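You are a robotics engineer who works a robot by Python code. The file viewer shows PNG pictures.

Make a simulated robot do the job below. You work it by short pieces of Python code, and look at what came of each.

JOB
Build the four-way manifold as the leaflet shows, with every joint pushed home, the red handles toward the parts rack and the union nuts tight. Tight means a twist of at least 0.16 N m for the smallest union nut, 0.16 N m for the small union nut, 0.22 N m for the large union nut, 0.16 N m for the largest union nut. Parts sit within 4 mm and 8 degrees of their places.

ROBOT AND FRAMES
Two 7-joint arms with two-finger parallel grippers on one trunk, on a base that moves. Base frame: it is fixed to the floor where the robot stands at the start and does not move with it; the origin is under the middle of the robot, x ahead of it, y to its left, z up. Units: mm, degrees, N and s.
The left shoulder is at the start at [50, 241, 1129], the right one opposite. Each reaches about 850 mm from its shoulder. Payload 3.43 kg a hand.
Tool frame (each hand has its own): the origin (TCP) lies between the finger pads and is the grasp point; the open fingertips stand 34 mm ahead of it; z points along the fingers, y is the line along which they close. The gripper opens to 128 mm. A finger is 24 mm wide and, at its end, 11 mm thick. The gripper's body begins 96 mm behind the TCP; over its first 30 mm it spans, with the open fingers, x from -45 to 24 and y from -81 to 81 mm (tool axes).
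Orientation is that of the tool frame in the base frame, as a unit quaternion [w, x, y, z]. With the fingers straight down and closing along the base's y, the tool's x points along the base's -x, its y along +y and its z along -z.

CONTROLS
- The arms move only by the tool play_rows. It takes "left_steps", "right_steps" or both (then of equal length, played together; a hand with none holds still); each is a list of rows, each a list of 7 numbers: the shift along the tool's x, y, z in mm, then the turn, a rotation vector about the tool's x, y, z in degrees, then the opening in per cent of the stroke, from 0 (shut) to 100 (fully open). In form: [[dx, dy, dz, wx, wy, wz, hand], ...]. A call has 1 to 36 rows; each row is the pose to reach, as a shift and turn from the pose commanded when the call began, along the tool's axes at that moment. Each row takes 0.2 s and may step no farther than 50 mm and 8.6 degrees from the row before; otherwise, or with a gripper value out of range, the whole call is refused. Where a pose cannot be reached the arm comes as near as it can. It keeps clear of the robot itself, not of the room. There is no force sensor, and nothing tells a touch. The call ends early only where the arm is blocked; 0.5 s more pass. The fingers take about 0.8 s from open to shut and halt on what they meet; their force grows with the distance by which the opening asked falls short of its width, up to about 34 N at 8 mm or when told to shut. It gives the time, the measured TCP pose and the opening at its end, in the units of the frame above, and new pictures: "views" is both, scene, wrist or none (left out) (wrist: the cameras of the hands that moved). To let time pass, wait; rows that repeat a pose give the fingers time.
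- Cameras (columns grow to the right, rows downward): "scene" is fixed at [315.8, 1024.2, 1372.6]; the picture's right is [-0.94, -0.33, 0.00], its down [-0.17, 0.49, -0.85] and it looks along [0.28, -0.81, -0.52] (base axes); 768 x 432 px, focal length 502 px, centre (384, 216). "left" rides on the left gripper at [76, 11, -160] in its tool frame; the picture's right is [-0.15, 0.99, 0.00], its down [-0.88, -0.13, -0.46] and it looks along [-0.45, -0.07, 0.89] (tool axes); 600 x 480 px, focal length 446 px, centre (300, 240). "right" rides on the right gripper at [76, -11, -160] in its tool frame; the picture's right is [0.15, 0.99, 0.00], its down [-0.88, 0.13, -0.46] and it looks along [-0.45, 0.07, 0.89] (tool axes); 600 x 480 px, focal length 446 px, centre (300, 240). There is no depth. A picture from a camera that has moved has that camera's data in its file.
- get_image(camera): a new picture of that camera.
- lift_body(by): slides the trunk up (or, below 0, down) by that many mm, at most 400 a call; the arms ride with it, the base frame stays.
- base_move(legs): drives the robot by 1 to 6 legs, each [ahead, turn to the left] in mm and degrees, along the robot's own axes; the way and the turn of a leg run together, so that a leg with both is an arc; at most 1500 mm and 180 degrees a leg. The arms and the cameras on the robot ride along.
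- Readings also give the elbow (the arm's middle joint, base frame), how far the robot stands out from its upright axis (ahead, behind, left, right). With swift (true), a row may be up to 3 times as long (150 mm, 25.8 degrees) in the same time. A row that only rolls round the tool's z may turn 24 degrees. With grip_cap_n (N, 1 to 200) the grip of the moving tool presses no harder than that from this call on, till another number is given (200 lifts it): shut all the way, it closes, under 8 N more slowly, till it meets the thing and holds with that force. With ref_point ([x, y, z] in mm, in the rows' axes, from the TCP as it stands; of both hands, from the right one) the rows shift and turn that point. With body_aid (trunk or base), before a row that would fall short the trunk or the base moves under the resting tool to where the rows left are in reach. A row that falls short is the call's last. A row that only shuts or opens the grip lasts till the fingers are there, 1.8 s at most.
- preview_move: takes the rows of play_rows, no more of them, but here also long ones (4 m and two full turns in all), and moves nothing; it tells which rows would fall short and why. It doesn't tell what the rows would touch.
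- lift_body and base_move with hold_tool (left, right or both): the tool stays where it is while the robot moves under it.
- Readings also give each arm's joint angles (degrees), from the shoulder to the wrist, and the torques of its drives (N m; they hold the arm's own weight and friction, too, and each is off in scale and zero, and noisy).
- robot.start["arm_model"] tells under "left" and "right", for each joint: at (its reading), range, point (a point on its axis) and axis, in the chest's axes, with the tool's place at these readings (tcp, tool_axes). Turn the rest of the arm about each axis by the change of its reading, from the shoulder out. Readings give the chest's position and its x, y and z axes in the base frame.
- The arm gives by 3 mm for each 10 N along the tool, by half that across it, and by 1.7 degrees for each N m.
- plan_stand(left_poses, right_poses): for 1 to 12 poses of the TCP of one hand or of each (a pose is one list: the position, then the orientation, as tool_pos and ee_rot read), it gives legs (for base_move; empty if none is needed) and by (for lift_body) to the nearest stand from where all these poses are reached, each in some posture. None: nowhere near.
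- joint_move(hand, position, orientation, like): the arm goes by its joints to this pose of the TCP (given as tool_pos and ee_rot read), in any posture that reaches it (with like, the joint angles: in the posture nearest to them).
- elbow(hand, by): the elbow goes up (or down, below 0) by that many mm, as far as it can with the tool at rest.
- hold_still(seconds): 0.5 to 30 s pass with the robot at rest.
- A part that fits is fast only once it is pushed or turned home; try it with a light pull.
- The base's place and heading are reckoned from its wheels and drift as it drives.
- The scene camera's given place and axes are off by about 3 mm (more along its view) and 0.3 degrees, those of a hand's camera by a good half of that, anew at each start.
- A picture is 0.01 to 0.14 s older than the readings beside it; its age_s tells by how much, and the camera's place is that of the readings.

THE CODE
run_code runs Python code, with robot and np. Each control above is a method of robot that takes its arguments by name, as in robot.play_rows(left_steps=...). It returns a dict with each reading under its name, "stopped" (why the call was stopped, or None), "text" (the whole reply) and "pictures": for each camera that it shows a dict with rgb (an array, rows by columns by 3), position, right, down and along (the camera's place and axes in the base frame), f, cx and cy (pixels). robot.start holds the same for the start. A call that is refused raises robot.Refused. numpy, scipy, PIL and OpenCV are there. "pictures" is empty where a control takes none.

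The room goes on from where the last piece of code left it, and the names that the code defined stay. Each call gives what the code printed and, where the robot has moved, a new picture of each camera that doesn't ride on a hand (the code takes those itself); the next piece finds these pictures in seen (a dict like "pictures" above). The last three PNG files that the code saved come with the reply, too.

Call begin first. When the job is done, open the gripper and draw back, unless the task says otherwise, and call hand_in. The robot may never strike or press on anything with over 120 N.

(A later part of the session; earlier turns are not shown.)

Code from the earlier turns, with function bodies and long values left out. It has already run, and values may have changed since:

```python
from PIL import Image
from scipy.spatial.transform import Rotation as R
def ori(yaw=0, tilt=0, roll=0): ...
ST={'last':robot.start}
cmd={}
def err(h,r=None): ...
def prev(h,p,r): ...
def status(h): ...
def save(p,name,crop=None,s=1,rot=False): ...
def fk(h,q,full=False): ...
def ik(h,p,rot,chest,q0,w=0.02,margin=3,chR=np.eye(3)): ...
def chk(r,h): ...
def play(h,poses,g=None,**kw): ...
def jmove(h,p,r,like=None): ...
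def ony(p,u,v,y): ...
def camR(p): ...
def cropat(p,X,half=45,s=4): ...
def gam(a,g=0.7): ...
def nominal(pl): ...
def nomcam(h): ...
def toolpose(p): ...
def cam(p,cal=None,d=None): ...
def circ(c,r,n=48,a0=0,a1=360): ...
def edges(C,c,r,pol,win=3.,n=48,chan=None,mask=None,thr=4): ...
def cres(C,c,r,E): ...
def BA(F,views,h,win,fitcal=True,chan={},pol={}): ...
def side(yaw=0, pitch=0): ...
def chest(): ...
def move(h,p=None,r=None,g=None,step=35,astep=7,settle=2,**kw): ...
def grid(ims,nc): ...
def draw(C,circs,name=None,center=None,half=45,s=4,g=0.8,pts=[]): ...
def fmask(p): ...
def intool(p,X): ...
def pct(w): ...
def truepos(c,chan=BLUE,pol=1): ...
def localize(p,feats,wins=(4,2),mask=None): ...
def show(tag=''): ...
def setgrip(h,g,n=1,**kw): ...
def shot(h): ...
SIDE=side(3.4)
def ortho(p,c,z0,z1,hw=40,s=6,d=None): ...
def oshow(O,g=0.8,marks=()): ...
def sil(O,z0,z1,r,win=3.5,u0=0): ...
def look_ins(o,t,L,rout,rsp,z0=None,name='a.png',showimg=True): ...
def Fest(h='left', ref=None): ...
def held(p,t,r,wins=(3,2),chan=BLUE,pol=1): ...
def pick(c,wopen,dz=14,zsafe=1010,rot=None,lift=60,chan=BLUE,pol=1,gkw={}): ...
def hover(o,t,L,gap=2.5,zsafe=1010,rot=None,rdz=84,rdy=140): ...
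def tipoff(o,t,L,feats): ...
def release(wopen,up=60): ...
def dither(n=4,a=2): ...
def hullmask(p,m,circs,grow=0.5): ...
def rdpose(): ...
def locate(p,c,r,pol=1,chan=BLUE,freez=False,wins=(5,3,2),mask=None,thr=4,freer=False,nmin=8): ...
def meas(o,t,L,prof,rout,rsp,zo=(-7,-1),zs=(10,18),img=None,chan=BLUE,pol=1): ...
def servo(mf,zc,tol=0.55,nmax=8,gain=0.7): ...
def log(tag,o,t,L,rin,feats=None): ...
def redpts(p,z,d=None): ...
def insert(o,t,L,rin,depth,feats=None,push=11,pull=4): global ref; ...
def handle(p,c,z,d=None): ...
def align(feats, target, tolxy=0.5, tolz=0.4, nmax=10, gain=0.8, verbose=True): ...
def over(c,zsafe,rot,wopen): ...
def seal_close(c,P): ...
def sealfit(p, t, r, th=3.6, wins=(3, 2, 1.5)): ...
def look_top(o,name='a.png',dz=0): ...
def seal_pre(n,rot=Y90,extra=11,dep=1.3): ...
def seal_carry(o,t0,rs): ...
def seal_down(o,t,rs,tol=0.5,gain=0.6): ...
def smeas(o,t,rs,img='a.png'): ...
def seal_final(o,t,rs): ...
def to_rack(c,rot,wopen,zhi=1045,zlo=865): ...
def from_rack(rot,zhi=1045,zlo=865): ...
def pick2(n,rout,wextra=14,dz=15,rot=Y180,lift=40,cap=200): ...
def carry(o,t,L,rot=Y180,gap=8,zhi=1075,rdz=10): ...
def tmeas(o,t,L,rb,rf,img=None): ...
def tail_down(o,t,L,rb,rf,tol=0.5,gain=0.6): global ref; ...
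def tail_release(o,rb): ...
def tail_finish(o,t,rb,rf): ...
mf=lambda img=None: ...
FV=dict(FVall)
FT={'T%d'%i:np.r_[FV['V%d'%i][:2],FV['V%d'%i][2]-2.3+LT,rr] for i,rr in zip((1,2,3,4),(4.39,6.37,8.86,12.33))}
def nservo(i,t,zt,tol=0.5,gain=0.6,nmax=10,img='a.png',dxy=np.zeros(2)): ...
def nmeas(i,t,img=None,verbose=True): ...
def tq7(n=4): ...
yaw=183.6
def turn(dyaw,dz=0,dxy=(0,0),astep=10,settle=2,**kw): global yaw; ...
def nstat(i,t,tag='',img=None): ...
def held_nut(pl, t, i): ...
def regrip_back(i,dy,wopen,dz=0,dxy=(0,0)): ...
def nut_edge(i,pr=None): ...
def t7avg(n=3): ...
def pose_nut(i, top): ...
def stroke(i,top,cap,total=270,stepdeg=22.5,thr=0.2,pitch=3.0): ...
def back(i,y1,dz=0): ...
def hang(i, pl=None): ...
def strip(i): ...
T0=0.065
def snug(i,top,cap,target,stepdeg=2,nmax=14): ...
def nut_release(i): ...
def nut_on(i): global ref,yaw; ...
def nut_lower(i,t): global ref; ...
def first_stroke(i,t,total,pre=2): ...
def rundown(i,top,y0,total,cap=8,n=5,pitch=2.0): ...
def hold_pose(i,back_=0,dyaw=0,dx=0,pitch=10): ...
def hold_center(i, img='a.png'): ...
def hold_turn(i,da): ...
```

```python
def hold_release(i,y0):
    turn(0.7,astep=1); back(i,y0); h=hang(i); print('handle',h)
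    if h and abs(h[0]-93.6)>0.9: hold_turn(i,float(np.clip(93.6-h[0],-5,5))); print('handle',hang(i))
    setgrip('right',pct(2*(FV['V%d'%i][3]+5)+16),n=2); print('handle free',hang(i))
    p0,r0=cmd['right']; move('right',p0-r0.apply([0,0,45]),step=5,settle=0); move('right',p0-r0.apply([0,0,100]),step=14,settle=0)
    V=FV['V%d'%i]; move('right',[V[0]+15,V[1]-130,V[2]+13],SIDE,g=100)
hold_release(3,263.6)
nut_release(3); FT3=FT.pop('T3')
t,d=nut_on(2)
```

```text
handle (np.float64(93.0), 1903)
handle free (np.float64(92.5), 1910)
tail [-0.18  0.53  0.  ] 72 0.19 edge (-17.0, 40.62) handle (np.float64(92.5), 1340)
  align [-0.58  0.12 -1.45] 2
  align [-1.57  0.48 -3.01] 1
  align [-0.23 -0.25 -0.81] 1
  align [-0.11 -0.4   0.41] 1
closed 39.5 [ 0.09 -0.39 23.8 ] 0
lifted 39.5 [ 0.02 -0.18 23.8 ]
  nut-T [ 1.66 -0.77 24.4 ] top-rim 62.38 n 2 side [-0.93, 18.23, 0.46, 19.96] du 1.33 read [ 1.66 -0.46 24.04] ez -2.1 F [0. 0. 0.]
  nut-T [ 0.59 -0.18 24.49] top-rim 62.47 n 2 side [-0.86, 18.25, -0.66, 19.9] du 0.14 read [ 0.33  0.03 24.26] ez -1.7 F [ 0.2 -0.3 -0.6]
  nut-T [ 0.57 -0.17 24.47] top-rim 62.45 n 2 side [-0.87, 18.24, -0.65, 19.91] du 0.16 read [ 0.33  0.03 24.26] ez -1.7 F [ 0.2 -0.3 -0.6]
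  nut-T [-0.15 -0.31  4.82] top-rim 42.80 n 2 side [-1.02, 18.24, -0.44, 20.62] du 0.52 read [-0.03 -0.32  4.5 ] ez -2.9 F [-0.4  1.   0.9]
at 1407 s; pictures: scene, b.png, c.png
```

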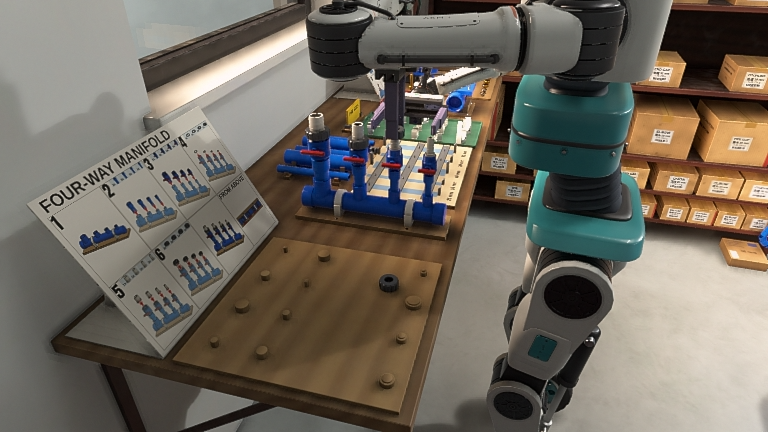

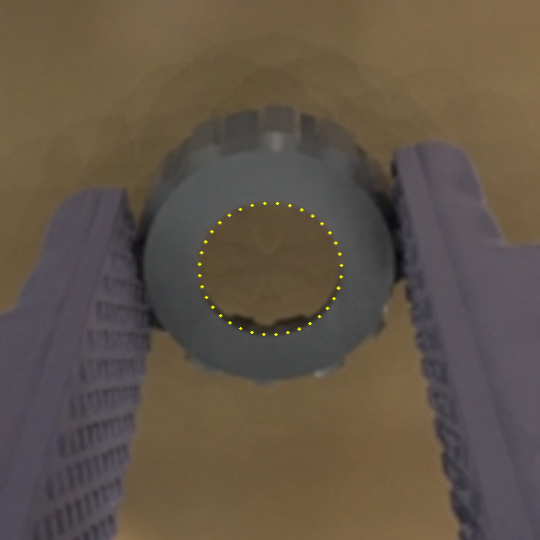

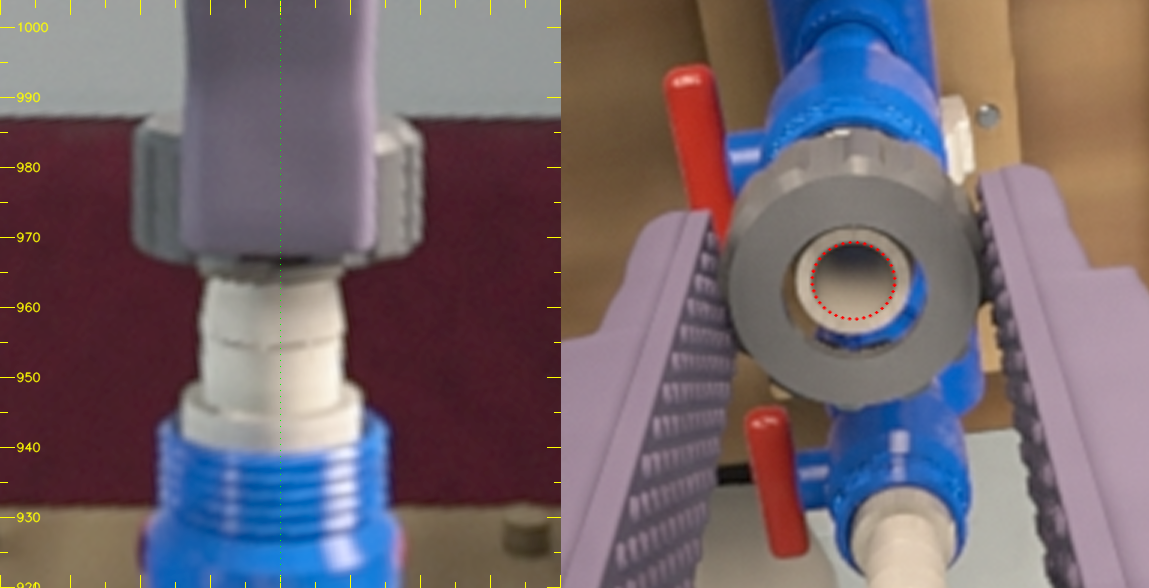

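```python
d=nut_lower(2,t); status('left')
print(robot.preview_move(left_steps=[[0,0,0,0,0,a,0] for a in (50,100,150,180)])['text'])
```

```text
nut-T [-0.17 -0.31  4.81] top-rim 42.79 n 2 side [-1.01, 18.24, -0.44, 20.62] du 0.51 read [-0.03 -0.32  4.5 ] ez -2.9 F [0. 0. 0.]
  nut-T [ 0.02  0.41 -0.75] top-rim 37.22 n 2 side [-1.16, 18.25, -0.83, 20.56] du 0.27 read [-0.53  0.47 -0.55] ez -1.7 F [ 0.  -0.6 -0.5]
  nut-T [ -1.33  -0.27 -10.81] top-rim 27.16 n 1 side [-1.1, 18.22, -1.8, 20.63] du -0.76 read [ -1.09   0.48 -10.12] ez -3.5 F [-0.4 -1.  -0.1]
  nut-T [ -0.46   0.72 -13.55] top-rim 24.43 n 1 side [-1.16, 18.26, -0.98, 20.54] du 0.12 read [ -0.72   1.04 -12.41] ez -2.1 F [-0.4 -1.4 -0.4]
  nut-T [  0.34  -0.28 -19.32] top-rim 18.65 n 1 side [-0.69, 18.25, 0.88, 20.66] du 1.51 read [  0.91   0.02 -18.42] ez -2.4 F [-0.8 -0.3  0.4]
  nut-T [ -0.9    0.65 -22.17] top-rim 15.80 n 1 side [-1.0, 18.25, -1.05, 20.51] du -0.11 read [ -0.39   0.75 -21.2 ] ez -2.6 F [-0.4 -1.  -0.9]
  nut-T [ -0.31  -0.04 -24.53] top-rim 13.45 n 1 side [-1.06, 18.16, -0.81, 20.55] du 0.19 read [ -0.15   1.99 -23.26] ez -2.1 F [-0.5 -0.9 -3.3]
  nut-T [ -0.55   0.01 -24.95] top-rim 13.02 n 1 side [-1.15, 18.15, -0.95, 20.58] du 0.14 read [ -0.64   1.71 -23.69] ez -0.5 F [-0.6 -1.4 -6.9]
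left pos [609.1, 101.4, 981.1] err [0.56 1.66 1.89] [0.11 0.   0.18] w 39.5 q [85.1, 21.7, -87.9, 110.6, -94.0, 91.9, 93.3] tq [10.98, -0.52, 4.23, 0.06, 0.02, -0.01, 0.1] elb [585.5, 401.9, 1207.6]
every row is in reach
at 1415 s; pictures: scene, a.png
```

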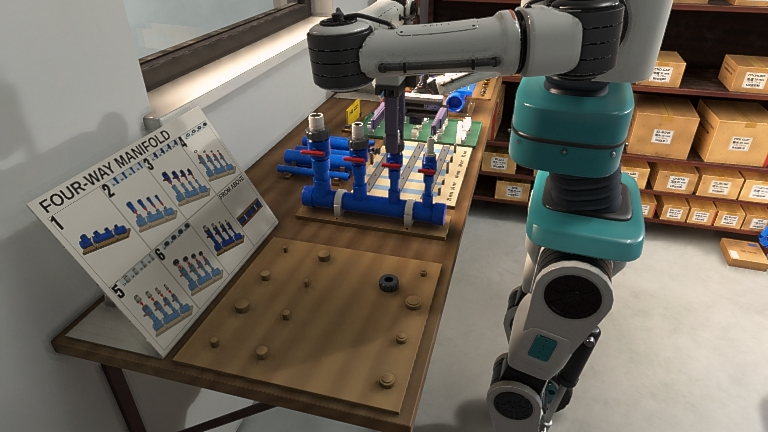

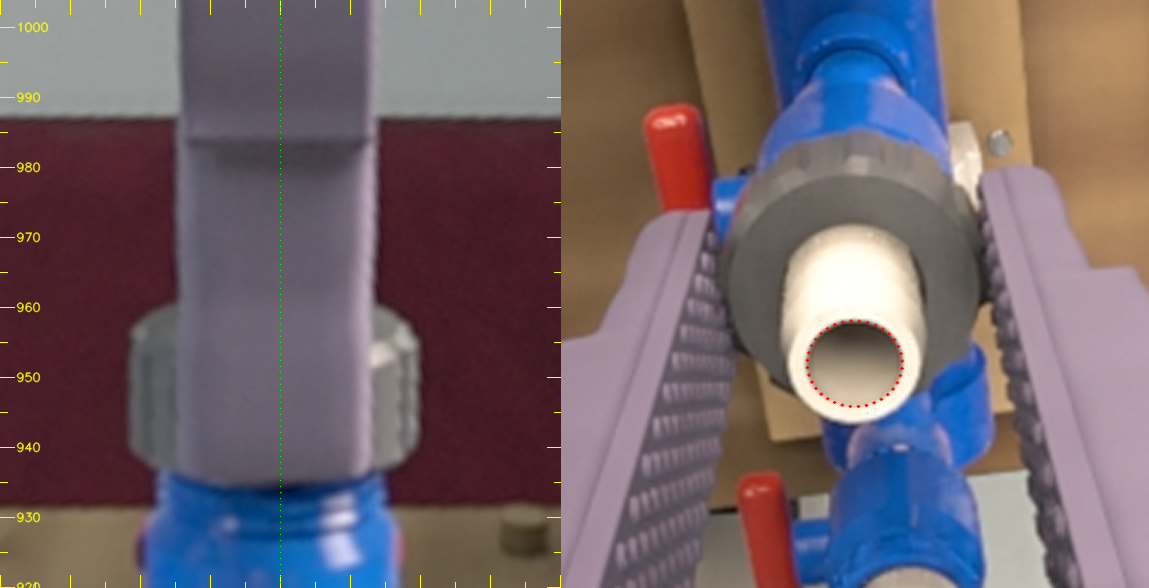

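```python
e=first_stroke(2,t,180,pre=1)
top,hit=rundown(2,12.8,243.6,240,cap=7,n=2,pitch=2.5); nstat(2,t,img='a.png')
```

```text
0.04 0.03 0.03 0.04 0.03 0.04 
 yaw 4 top-rim 13.52 xy [ 0.14 -0.61] n 2 e [ 1.13 -0.84  2.22] eyaw 0.24 t7 0.03 w 40.2 rib -4.2 j7 -86.3
edge (-8.88, 41.62)
stroke 240.0 [-0.04, -0.04, -0.04, -0.01, -0.05, -0.05, -0.02, -0.01, 0.07, -0.07, -0.02, -0.02] w 40.4 err (array([ 0.96, -1.04, -1.68]), array([-0.13,  0.34,  0.3 ]))
edge (-10.88, 40.0) 11.13
stroke 240.0 [-0.04, -0.04, 0.04, -0.05, 0.01, -0.04, -0.01, 0.01, 0.03, -0.01, -0.04, -0.01] w 40.0 err (array([ 0.6 ,  0.39, -1.06]), array([-0.11, -0.  ,  0.18]))
edge (-11.75, 38.88) 9.47
 yaw 94 top-rim 10.45 xy [-0.28  0.18] n 2 e [-0.12 -0.03 -1.16] eyaw 0.39 t7 0.03 w 50.2 rib -3.3 j7 3.7
at 1474 s; pictures: scene, a.png
```

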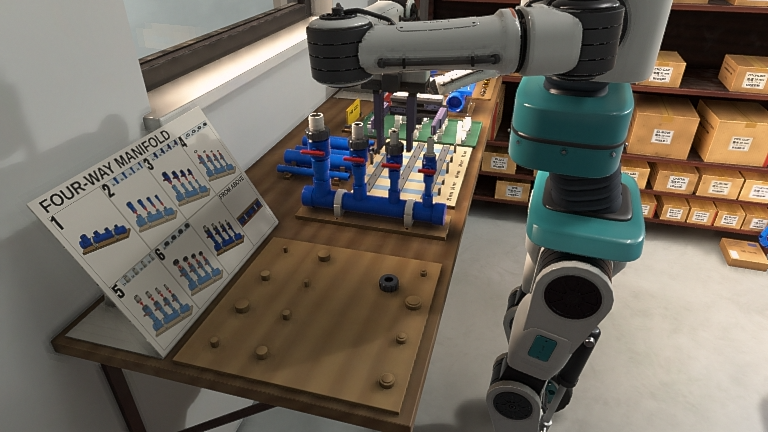

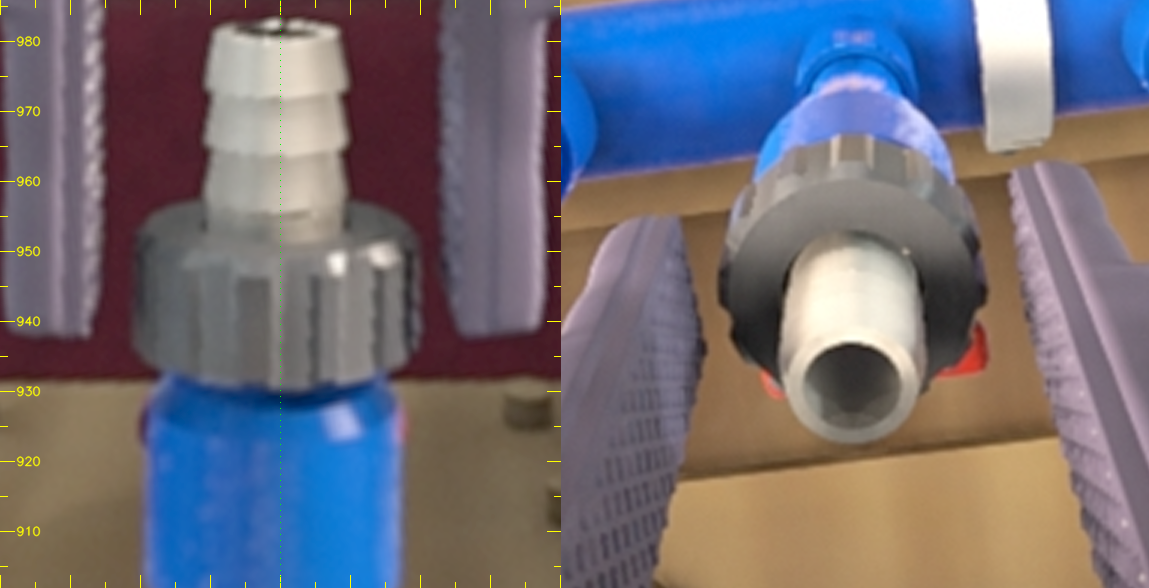

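```python
top,hit=rundown(2,10.6,243.6,240,cap=7,n=1,pitch=2.5)
back(2,243.6); print('handle',hang(2))
def hold_approach(i,pitch=10):
    setgrip('right',pct(2*(FV['V%d'%i][3]+5)+17),n=2)
    p,r=hold_pose(i,70,pitch=pitch); print(prev('right',p,r)); move('right',p,r,step=12)
    p,r=hold_pose(i,42,pitch=pitch); move('right',p,r,step=5); hold_center(i,None)
    p,r=hold_pose(i,0,pitch=pitch); move('right',p,r,step=4)
    for k in range(4):
        O,a,u=hold_center(i); du=a[0]-(u-0.8)
        if abs(du)<0.6: break
        move('right',cmd['right'][0]+O['ax']*du*0.8)
    status('right'); save(shot('right'),'b.png',s=1.5)
hold_approach(2)
```

```text
stroke 240.0 [0.01, -0.04, -0.04, -0.04, -0.02, 0.01, 0.03, -0.02, -0.01, 0.03, -0.05, -0.05, -0.02, 0.06, -0.02, -0.08, 0.01, 0.01, 0.01, 0.04] w 40.3 err (array([-1.  ,  0.29, -0.3 ]), array([-0.11, -0.12,  0.3 ]))
edge (-14.12, 36.62) 8.93
handle (np.float64(93.5), 1629)
every row is in reach
valve u [-0.17, 18.15] tool u 1.76 w 53.2
valve u [-1.04, 17.74] tool u -0.66 w 53.2
right pos [610.4, 76.9, 916.3] err [-0.41 -0.87 -0.72] [-0.04 -0.09  0.03] w 53.2 q [34.0, 41.2, -66.5, 96.2, -43.7, 42.8, -96.9] tq [9.76, 2.49, 4.5, 5.03, 0.73, 0.1, 0.09] elb [424.4, -365.8, 1034.6]
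at 1510 s; pictures: scene, a.png, b.png
```

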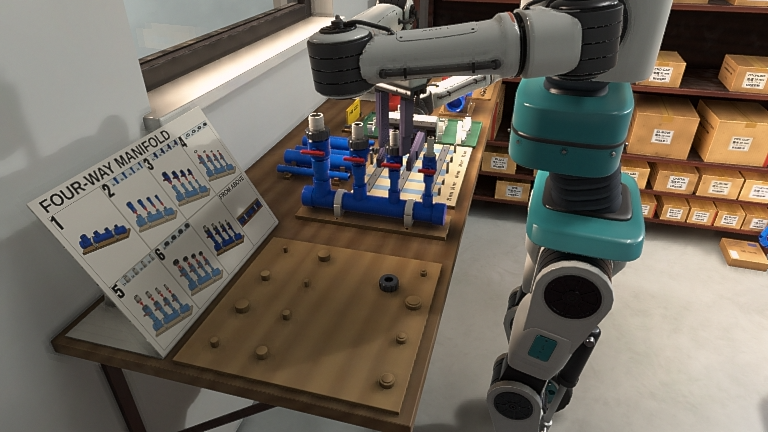

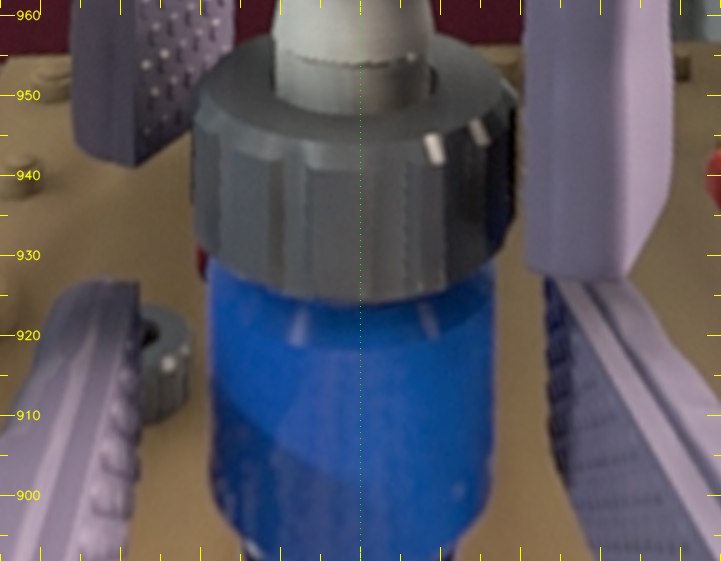

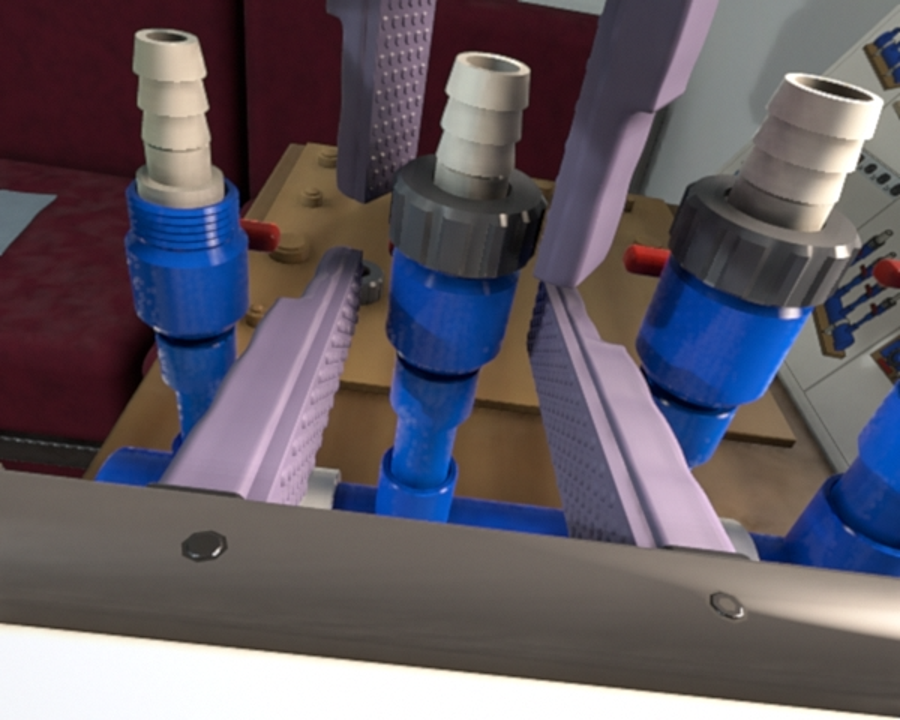

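```python
setgrip('right',0,grip_cap_n=200); setgrip('right',0,n=2); status('right'); print('handle',hang(2))
top=8.4
for k in range(2):
    done,hit=stroke(2,top,18,total=240,thr=0.13,stepdeg=10,pitch=2.5); top-=2.5*done/360
    if hit: break
    back(2,243.6); print('handle',hang(2))
print(hit,yaw,top); save(shot('right'),'b.png',s=1.5)
```

```text
right pos [610.5, 76.8, 916.4] err [-0.31 -0.97 -0.62] [-0.04 -0.09  0.03] w 34.7 q [33.9, 41.2, -66.4, 96.3, -43.7, 42.8, -96.9] tq [8.45, 2.67, 4.0, 5.52, 0.73, 0.58, 0.12] elb [424.6, -367.5, 1034.0]
handle (np.float64(93.5), 1634)
stroke 240 [0.06, 0.07, 0.07, 0.03, 0.06, 0.04, 0.07, 0.06, -0.01, 0.07, 0.07, -0.04, 0.04, 0.01, 0.04, 0.01, 0.01, -0.02, 0.01, 0.03, 0.1, -0.01, 0.04, 0.06] w 39.8 err (array([ 1.24,  0.66, -0.52]), array([ 0.23, -0.11,  0.3 ]))
handle (np.float64(93.5), 1691)
stroke 80 [0.03, 0.01, 0.04, 0.11, 0.1, 0.11, 0.13, 0.15] w 38.8 err (array([ 2.07, -0.84, -1.53]), array([-0.26, -0.19,  0.3 ]))
True 163.6 6.177777777777778
at 1557 s; pictures: scene, b.png
```

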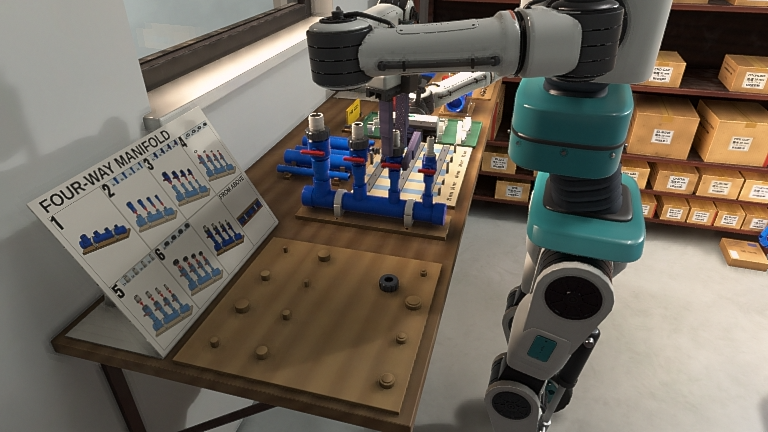

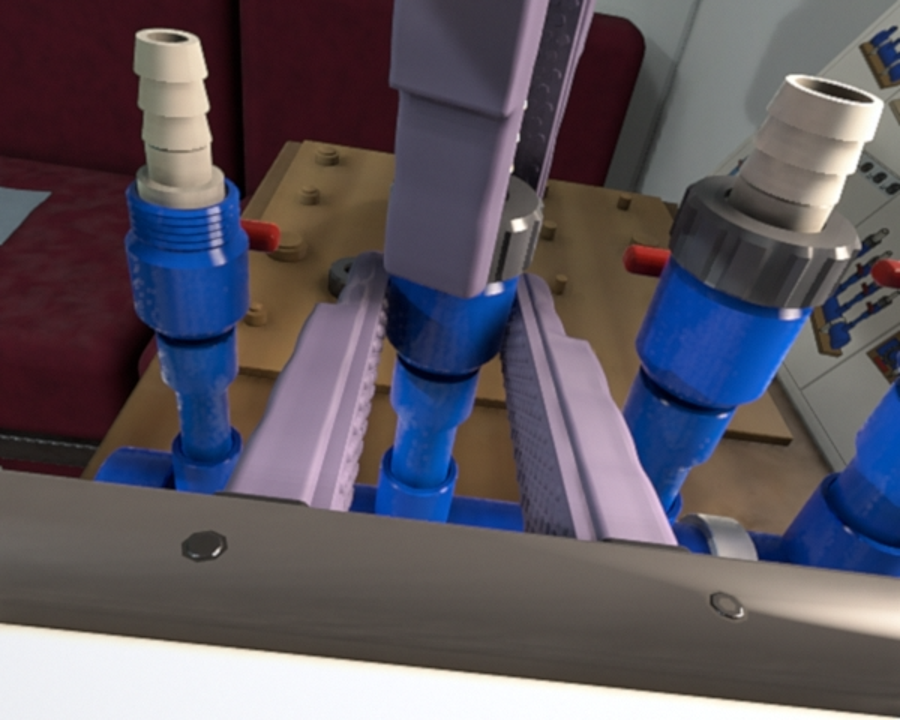

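```python
turn(0.5,astep=1); back(2,253.6); print('zero',t7avg(8))
print(snug(2,7.2,200,0.33,stepdeg=3,nmax=14)); status('right')
```

```text
zero 0.051250000000000004
gripped tau -0.017 w 38.8 (np.float64(94.0), 1671)
yaw 250.6 tau 0.149 w 38.8 j7 160.5 (np.float64(94.0), 1662)
yaw 247.6 tau 0.137 w 38.8 j7 157.6 (np.float64(93.5), 1655)
yaw 244.6 tau 0.143 w 38.8 j7 154.8 (np.float64(93.5), 1654)
yaw 241.6 tau 0.153 w 38.8 j7 151.6 (np.float64(93.5), 1647)
yaw 238.6 tau 0.167 w 38.8 j7 148.5 (np.float64(93.0), 1640)
yaw 235.6 tau 0.161 w 38.8 j7 145.7 (np.float64(93.5), 1662)
yaw 232.6 tau 0.199 w 38.8 j7 142.6 (np.float64(93.5), 1633)
yaw 229.6 tau 0.195 w 38.8 j7 139.7 (np.float64(94.0), 1614)
yaw 226.6 tau 0.153 w 38.8 j7 136.7 (np.float64(94.0), 1606)
yaw 223.6 tau 0.175 w 38.8 j7 133.9 (np.float64(93.0), 1551)
yaw 220.6 tau 0.197 w 38.8 j7 130.7 (np.float64(93.0), 1505)
yaw 217.6 tau 0.261 w 38.8 j7 127.8 (np.float64(92.0), 1414)
yaw 214.6 tau 0.237 w 38.8 j7 124.8 (np.float64(92.0), 1342)
yaw 211.6 tau 0.259 w 38.8 j7 121.8 (np.float64(92.5), 1283)
0.261
right pos [610.2, 76.6, 916.5] err [-0.61 -1.17 -0.52] [-0.16 -0.04 -0.66] w 34.7 q [34.4, 41.7, -67.1, 97.0, -43.1, 41.8, -96.9] tq [9.8, 2.05, 4.23, 5.28, 0.55, 0.21, 0.12] elb [427.4, -372.4, 1030.9]
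at 1611 s; pictures: scene, a.png
```

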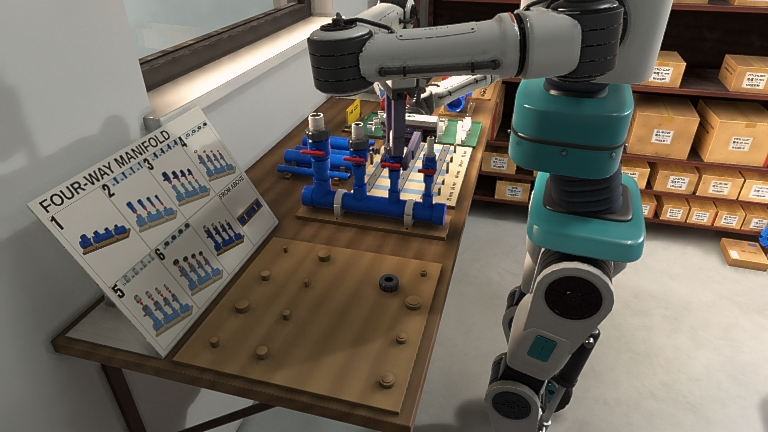

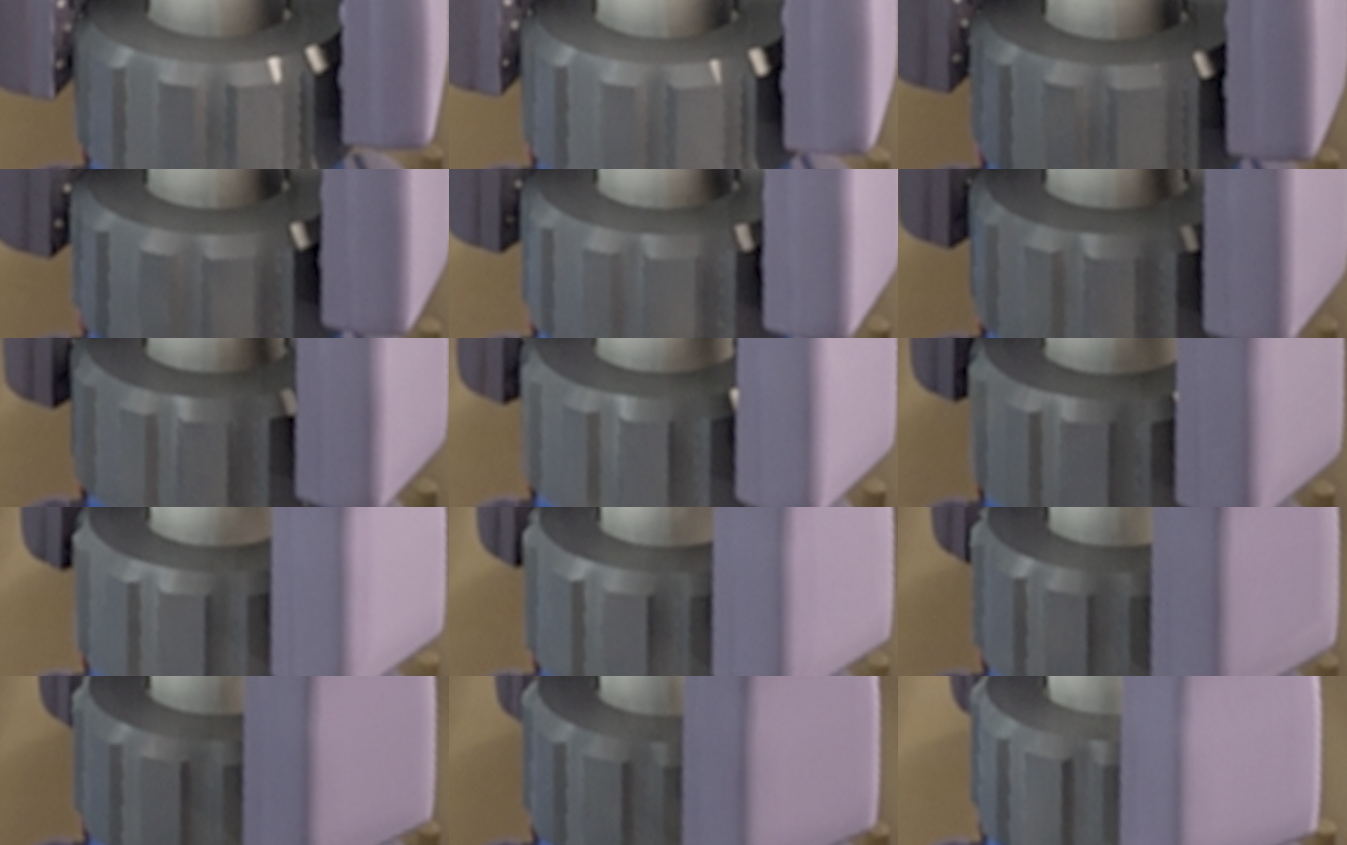

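```python
turn(0.6,astep=1); back(2,253.6); print('zero',t7avg(8))
print(snug(2,7.0,200,0.32,stepdeg=3,nmax=11)); status('right')
```

```text
zero 0.06375
gripped tau 0.003 w 39.9 (np.float64(93.5), 1682)
yaw 250.6 tau 0.237 w 39.9 j7 160.4 (np.float64(93.0), 1677)
yaw 247.6 tau 0.211 w 39.5 j7 157.4 (np.float64(93.0), 1663)
yaw 244.6 tau 0.227 w 39.3 j7 154.5 (np.float64(93.0), 1653)
yaw 241.6 tau 0.397 w 39.4 j7 151.7 (np.float64(92.5), 1657)
0.39699999999999996
right pos [610.2, 76.7, 916.5] err [-0.61 -1.07 -0.52] [-0.1  -0.08 -0.49] w 34.7 q [34.7, 41.9, -67.2, 97.5, -43.1, 41.6, -96.4] tq [8.62, 1.94, 4.82, 4.1, 0.68, 0.11, -0.04] elb [427.7, -372.1, 1032.5]
at 1635 s; pictures: scene, a.png
```

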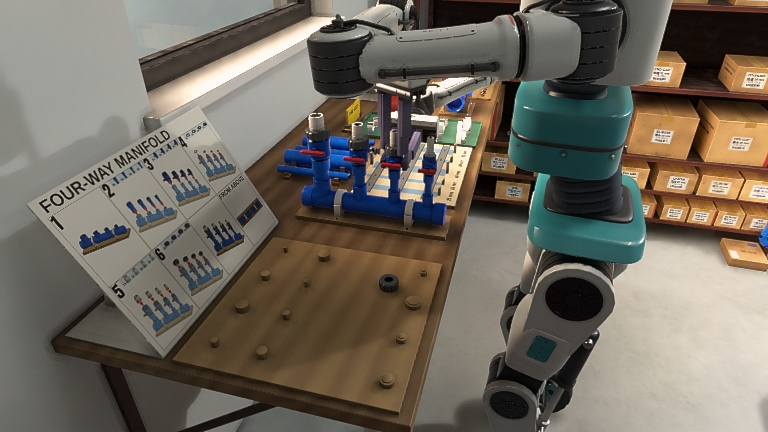

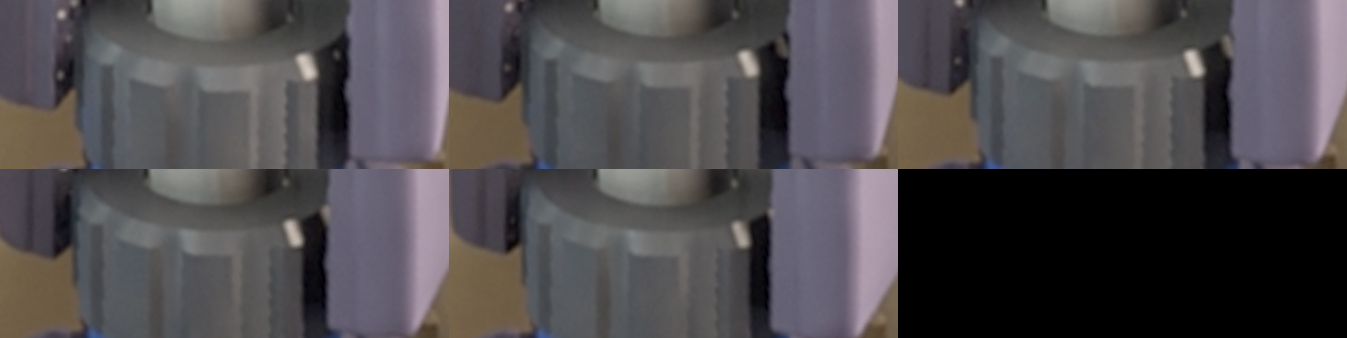

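```python
S=[strip(2)]
for k in range(5):
    turn(-2,astep=1); tau=T0-t7avg(6); S.append(strip(2)); print('yaw %.1f tau %.3f'%(yaw,tau),'w',ST['last']['left_grip_width'],hang(2))
    if tau>0.45: break
Image.fromarray(grid(S,3)).save('a.png')
```

```text
yaw 239.6 tau 0.375 w 39.4 (np.float64(93.0), 1645)
yaw 237.6 tau 0.605 w 39.3 (np.float64(93.0), 1642)
at 1642 s; pictures: scene, a.png
```

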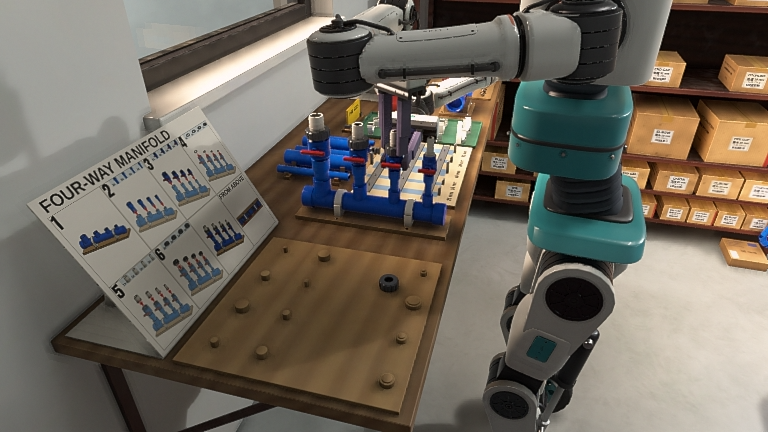

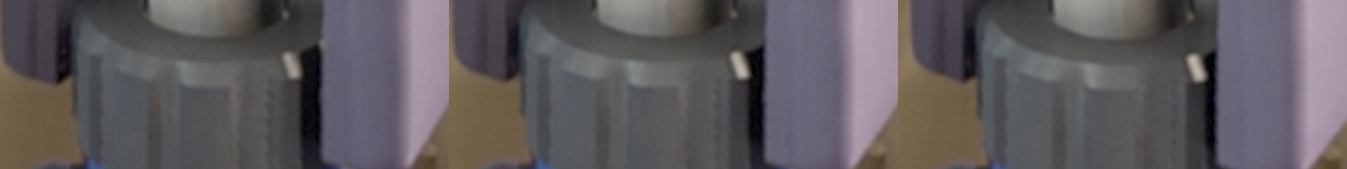

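```python
turn(0.6,astep=1)
hold_release(2,253.6)
nut_release(2); FT2=FT.pop('T2')
t,d=nut_on(1)
```

```text
handle (np.float64(93.0), 1672)
handle free (np.float64(93.0), 1662)
tail [-0.42  0.61  0.  ] 72 0.08 edge (-16.38, 35.0) handle (np.float64(93.0), 1181)
  align [-0.86  0.77 -2.22] 1
  align [ 0.31  0.01 -0.25] 1
  align [-0.28 -0.75 -0.63] 1
  align [-0.3  -0.83 -0.44] 1
  align [ 0.31  0.45 -0.63] 1
closed 35.8 [-0.61 -0.29 23.29] 0
lifted 35.8 [-0.94 -0.23 23.29]
  nut-T [ 2.46 -0.63 23.29] top-rim 61.07 n 1 side [-0.82, 16.0, 0.68, 17.05] du 1.44 read [ 1.88 -0.94 23.54] ez -3.2 F [0. 0. 0.]
  nut-T [ 3.26  0.17 22.9 ] top-rim 60.68 n 1 side [-1.05, 16.02, -0.0, 17.78] du 0.99 read [ 2.04  0.8  23.49] ez -4.1 F [ 0.8 -1.2  0.2]
  nut-T [-2.09 -1.   26.37] top-rim 64.15 n 0 side [-0.6, 16.01, -3.45, 17.06] du -2.91 read [-2.09 -1.   26.37] ez -1.4 F [ 0.6 -1.6  0.2]
  nut-T [ 0.26  0.12 23.67] top-rim 61.45 n 0 side [-0.63, 15.98, -1.53, 16.98] du -0.96 read [ 0.26  0.12 23.67] ez -2.4 F [ 0.5 -0.5 -0.1]
  nut-T [ 0.26  0.12 23.67] top-rim 61.45 n 0 side [-0.63, 15.99, -1.53, 16.98] du -0.96 read [ 0.26  0.12 23.67] ez -2.4 F [ 0.5 -0.5 -0.1]
  nut-T [-0.47 -0.62  6.04] top-rim 43.82 n 1 side [-0.67, 16.02, -1.29, 18.74] du -0.68 read [-0.83 -0.32  6.67] ez -2.4 F [-0.4 -0.2  1.3]
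  nut-T [0.01 0.77 6.02] top-rim 43.80 n 1 side [-0.64, 16.01, -0.55, 18.63] du 0.03 read [-0.33  0.85  6.81] ez -2.4 F [-0.7 -1.2  0.3]
  nut-T [-0.02 -0.1   5.57] top-rim 43.35 n 1 side [-0.8, 16.04, -0.55, 18.72] du 0.19 read [0.09 0.79 6.18] ez -2.8 F [-0.2 -0.4  0.4]
at 1690 s; pictures: scene, b.png, c.png
```

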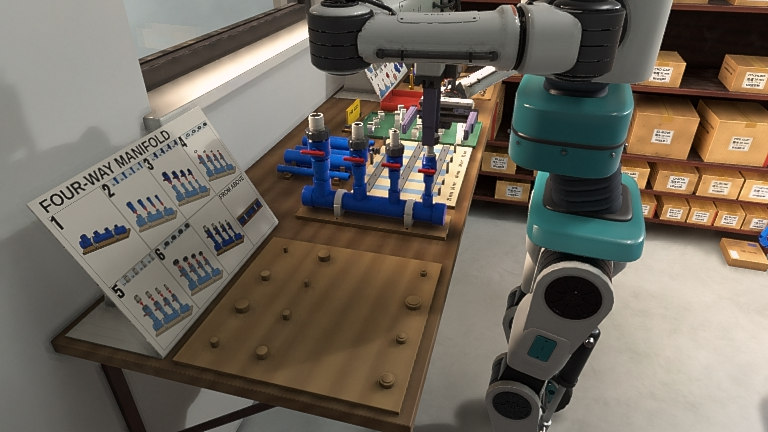

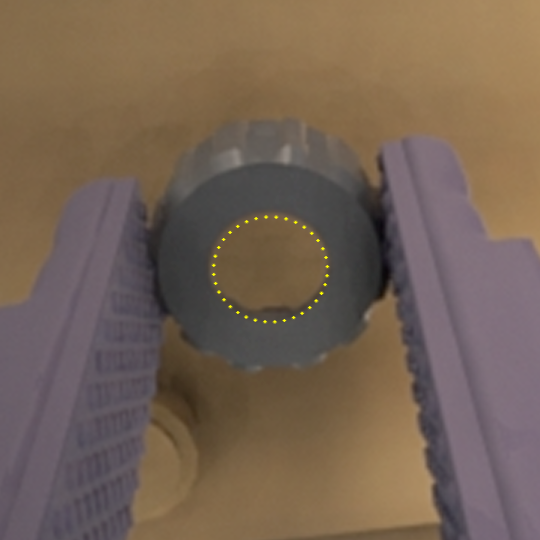

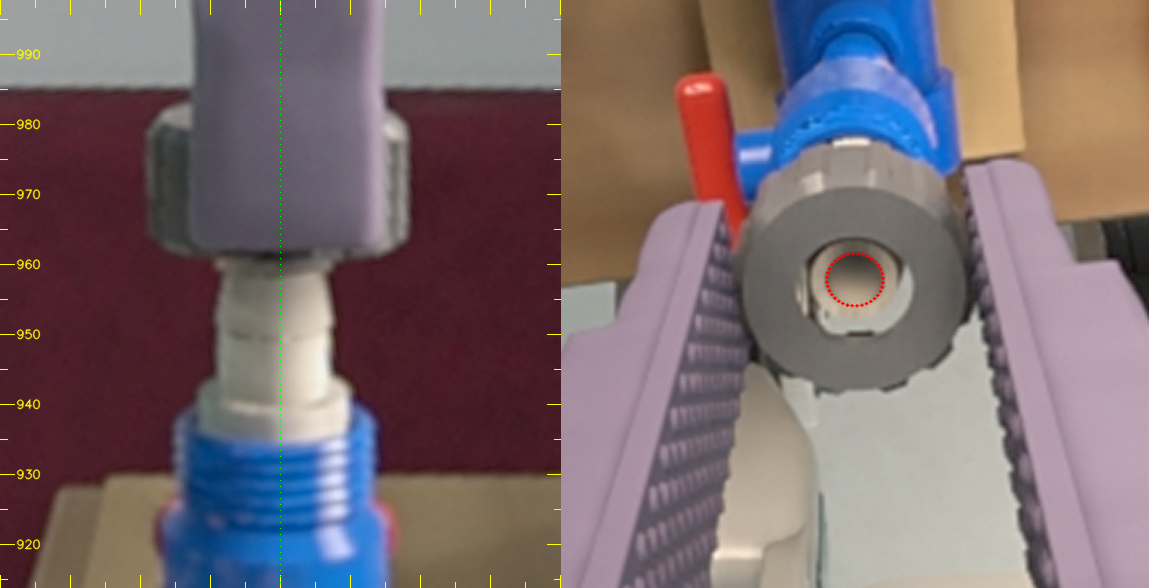

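```python
d=nut_lower(1,t); status('left')
print(robot.preview_move(left_steps=[[0,0,0,0,0,a,0] for a in (30,60,90,120,150,180)])['text'])
print(robot.preview_move(left_steps=[[0,0,0,0,0,a,0] for a in (-30,-50,-60)])['text'])
```

```text
nut-T [-0.02 -0.1   5.54] top-rim 43.32 n 1 side [-0.81, 16.04, -0.56, 18.74] du 0.19 read [0.09 0.79 6.18] ez -2.9 F [0. 0. 0.]
  nut-T [ 0.9  -0.11 -2.59] top-rim 35.19 n 1 side [-0.9, 15.99, 0.23, 18.7] du 1.07 read [ 0.63  0.14 -1.87] ez -3.4 F [-0.4  0.7  0.8]
  nut-T [-1.07  0.12 -7.88] top-rim 29.89 n 1 side [-0.78, 16.04, -1.8, 18.67] du -1.08 read [-1.34  0.34 -7.05] ez -2.3 F [-0.3  1.   0.8]
  nut-T [  0.32  -0.42 -14.65] top-rim 23.13 n 1 side [-1.15, 16.02, -0.85, 18.68] du 0.24 read [  0.45   0.22 -13.87] ez -2.0 F [-0.7 -0.4  0.6]
  nut-T [  0.28   0.31 -19.72] top-rim 18.06 n 1 side [-0.89, 16.0, 0.01, 18.65] du 0.84 read [  0.57   1.41 -18.92] ez -2.7 F [-0.5  0.4  0.7]
  nut-T [ -0.35   0.37 -22.09] top-rim 15.68 n 1 side [-0.8, 16.08, -0.82, 18.68] du -0.08 read [ -1.19   0.72 -20.78] ez -2.8 F [-1.1 -0.1  0.8]
  nut-T [ -0.63   0.18 -24.07] top-rim 13.71 n 1 side [-0.85, 15.96, -1.09, 18.58] du -0.30 read [ -0.34   0.43 -23.32] ez -1.9 F [-1.9 -0.3 -1.8]
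  nut-T [ -0.63   0.27 -24.15] top-rim 13.63 n 1 side [-2.61, 16.92, -1.77, 18.67] du 0.78 read [ -0.33   0.2  -23.42] ez 0.5 F [-0.4 -0.4 -9. ]
contact
left pos [534.1, 95.0, 972.5] err [-0.19 -0.88  0.41] [0.11 0.   0.41] w 35.8 q [86.5, 19.9, -91.2, 123.6, -94.1, 90.1, 108.5] tq [9.42, -0.23, 3.23, -0.09, 0.02, -0.22, 0.07] elb [591.2, 393.0, 1212.4]
every row is in reach
every row is in reach
at 1698 s; pictures: scene, a.png
```

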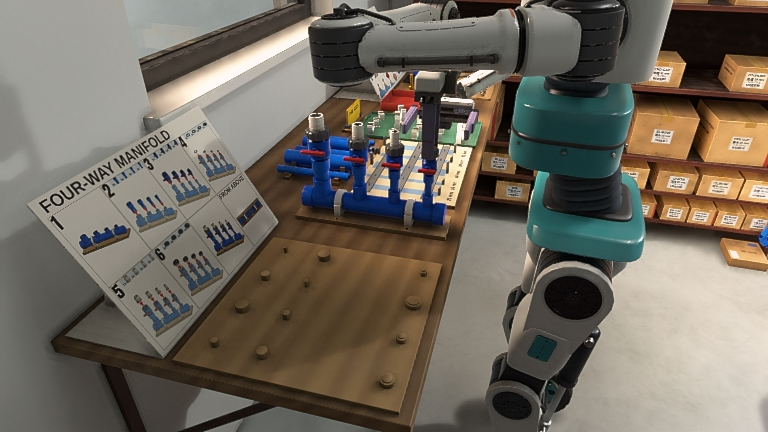

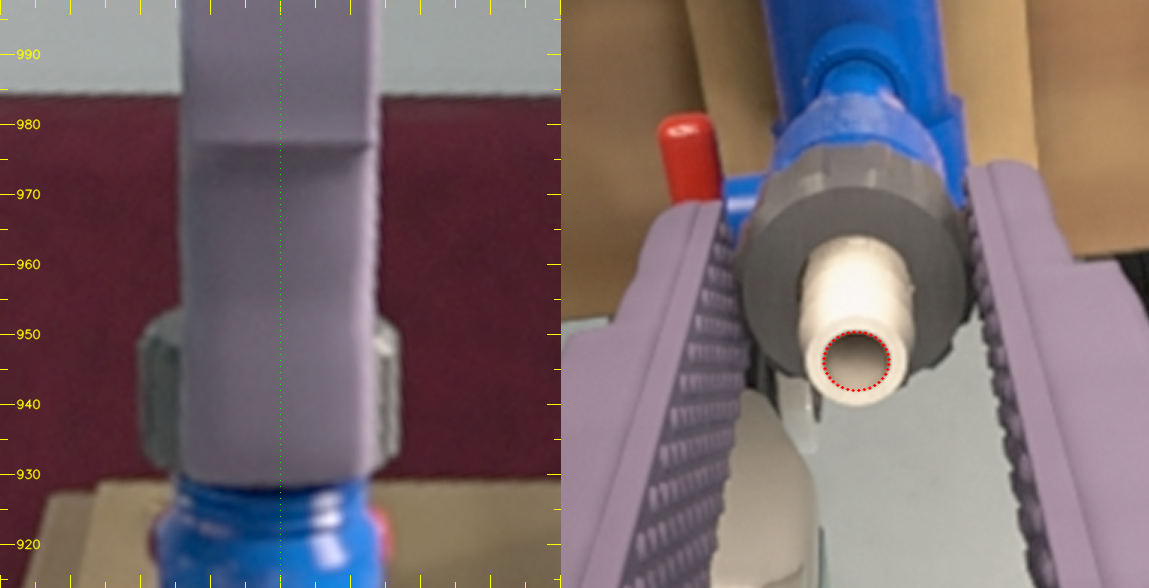

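```python
setgrip('left',0,grip_cap_n=15,n=3)
tt=np.array([t[0],0,0])
for k in range(5):
    dxy=(ori(yaw).apply(tt)-ori(yaw-30).apply(tt))[:2]
    turn(-30,dz=-0.21,dxy=dxy,astep=8); print(round(T0-ST['last']['left_joint torques'][6],2),end=' ')
print(); nstat(1,t); status('left')
move('left',cmd['left'][0]+[0,0,2.5])
back(1,93.6); print('edge',nut_edge(1))
top,hit=rundown(1,13.0,238.6,200,cap=7,n=3,pitch=2.5); nstat(1,t,img='a.png')
```

```text
0.01 0.07 0.04 0.03 0.06 
 yaw 34 top-rim 13.24 xy [0.32 0.32] n 1 e [ 1.36 -0.12  1.15] eyaw 0.10 t7 0.01 w 36.1 rib -5.6 j7 -41.2
left pos [533.1, 95.1, 972.4] err [ 0.54 -0.2   1.36] [-0.08 -0.14  0.01] w 36.1 q [88.5, 20.0, -93.2, 124.0, -93.3, 87.7, -41.2] tq [10.01, -0.54, 3.56, 0.33, 0.47, 0.02, 0.01] elb [592.2, 389.4, 1221.8]
edge (-8.75, 37.62)
stroke 200.0 [0.01, -0.05, 0.03, -0.02, -0.01, -0.02, -0.04, 0.06, -0.04, -0.04] w 36.5 err (array([ 1.16,  0.09, -0.98]), array([0.14, 0.29, 0.3 ]))
edge (-9.38, 36.62) 11.61
stroke 200.0 [-0.05, -0.04, -0.05, 0.01, -0.04, -0.02, -0.02, -0.04, -0.07, -0.01] w 35.8 err (array([ 1.23, -0.42, -1.81]), array([0.32, 0.11, 0.19]))
edge (-11.62, 34.75) 10.22
stroke 199.99999999999994 [-0.01, 0.01, 0.01, 0.03, 0.03, -0.01, 0.01, 0.06, 0.01, 0.01, 0.01, 0.01, -0.05, -0.01, -0.04, 0.01, -0.01] w 36.4 err (array([ 0.33,  0.58, -1.12]), array([-0.04,  0.11,  0.3 ]))
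edge (-13.12, 33.12) 8.83
 yaw 94 top-rim 9.14 xy [-0.62  1.24] n 1 e [-0.63 -0.03 -2.33] eyaw 0.40 t7 0.03 w 46.2 rib -11.5 j7 18.5
at 1772 s; pictures: scene, a.png
```

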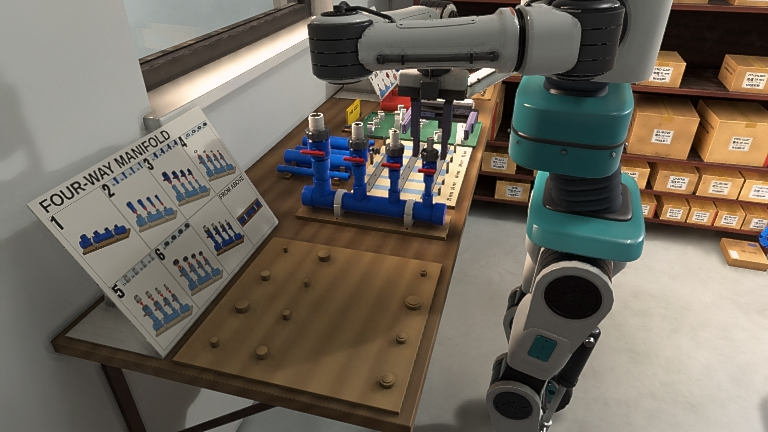

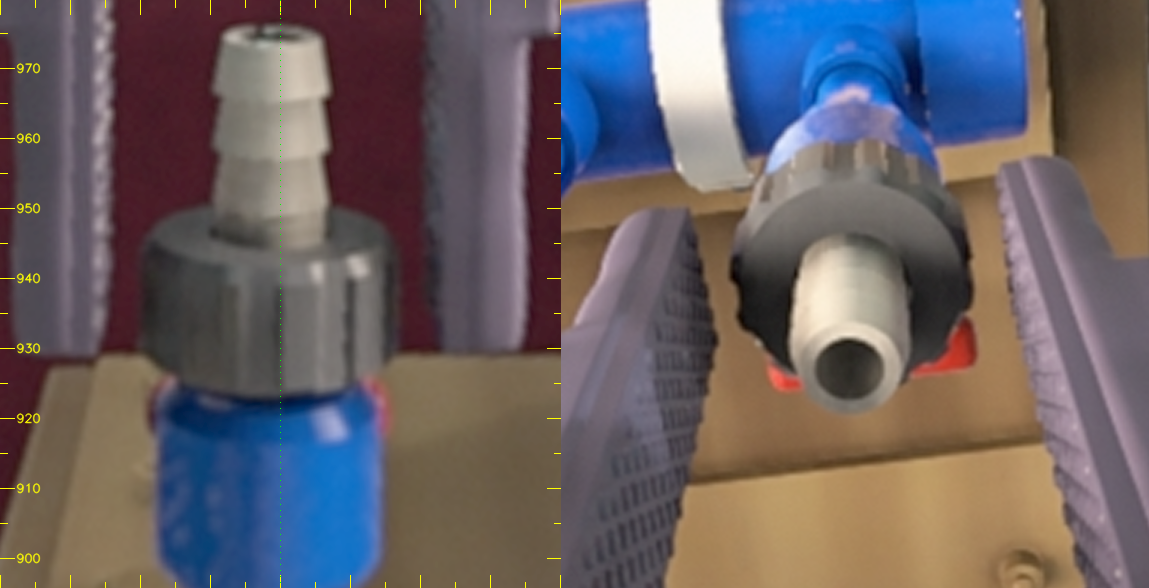

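```python
back(1,238.6); print('handle',hang(1))
hold_approach(1,pitch=8)
```

```text
handle (np.float64(93.5), 1501)
every row is in reach
valve u [-0.93, 15.93] tool u 1.98 w 49.4
valve u [-1.31, 15.76] tool u -1.46 w 49.4
valve u [-0.14, 15.7] tool u 0.12 w 49.4
right pos [535.5, 73.0, 909.9] err [-1.17 -0.41 -1.17] [ 0.09 -0.11 -0.26] w 49.4 q [24.8, 48.0, -67.4, 108.4, -42.0, 36.1, -103.6] tq [6.58, 3.29, 4.1, 5.18, 0.7, 0.23, 0.02] elb [383.2, -395.7, 1032.8]
at 1782 s; pictures: scene, a.png, b.png
```

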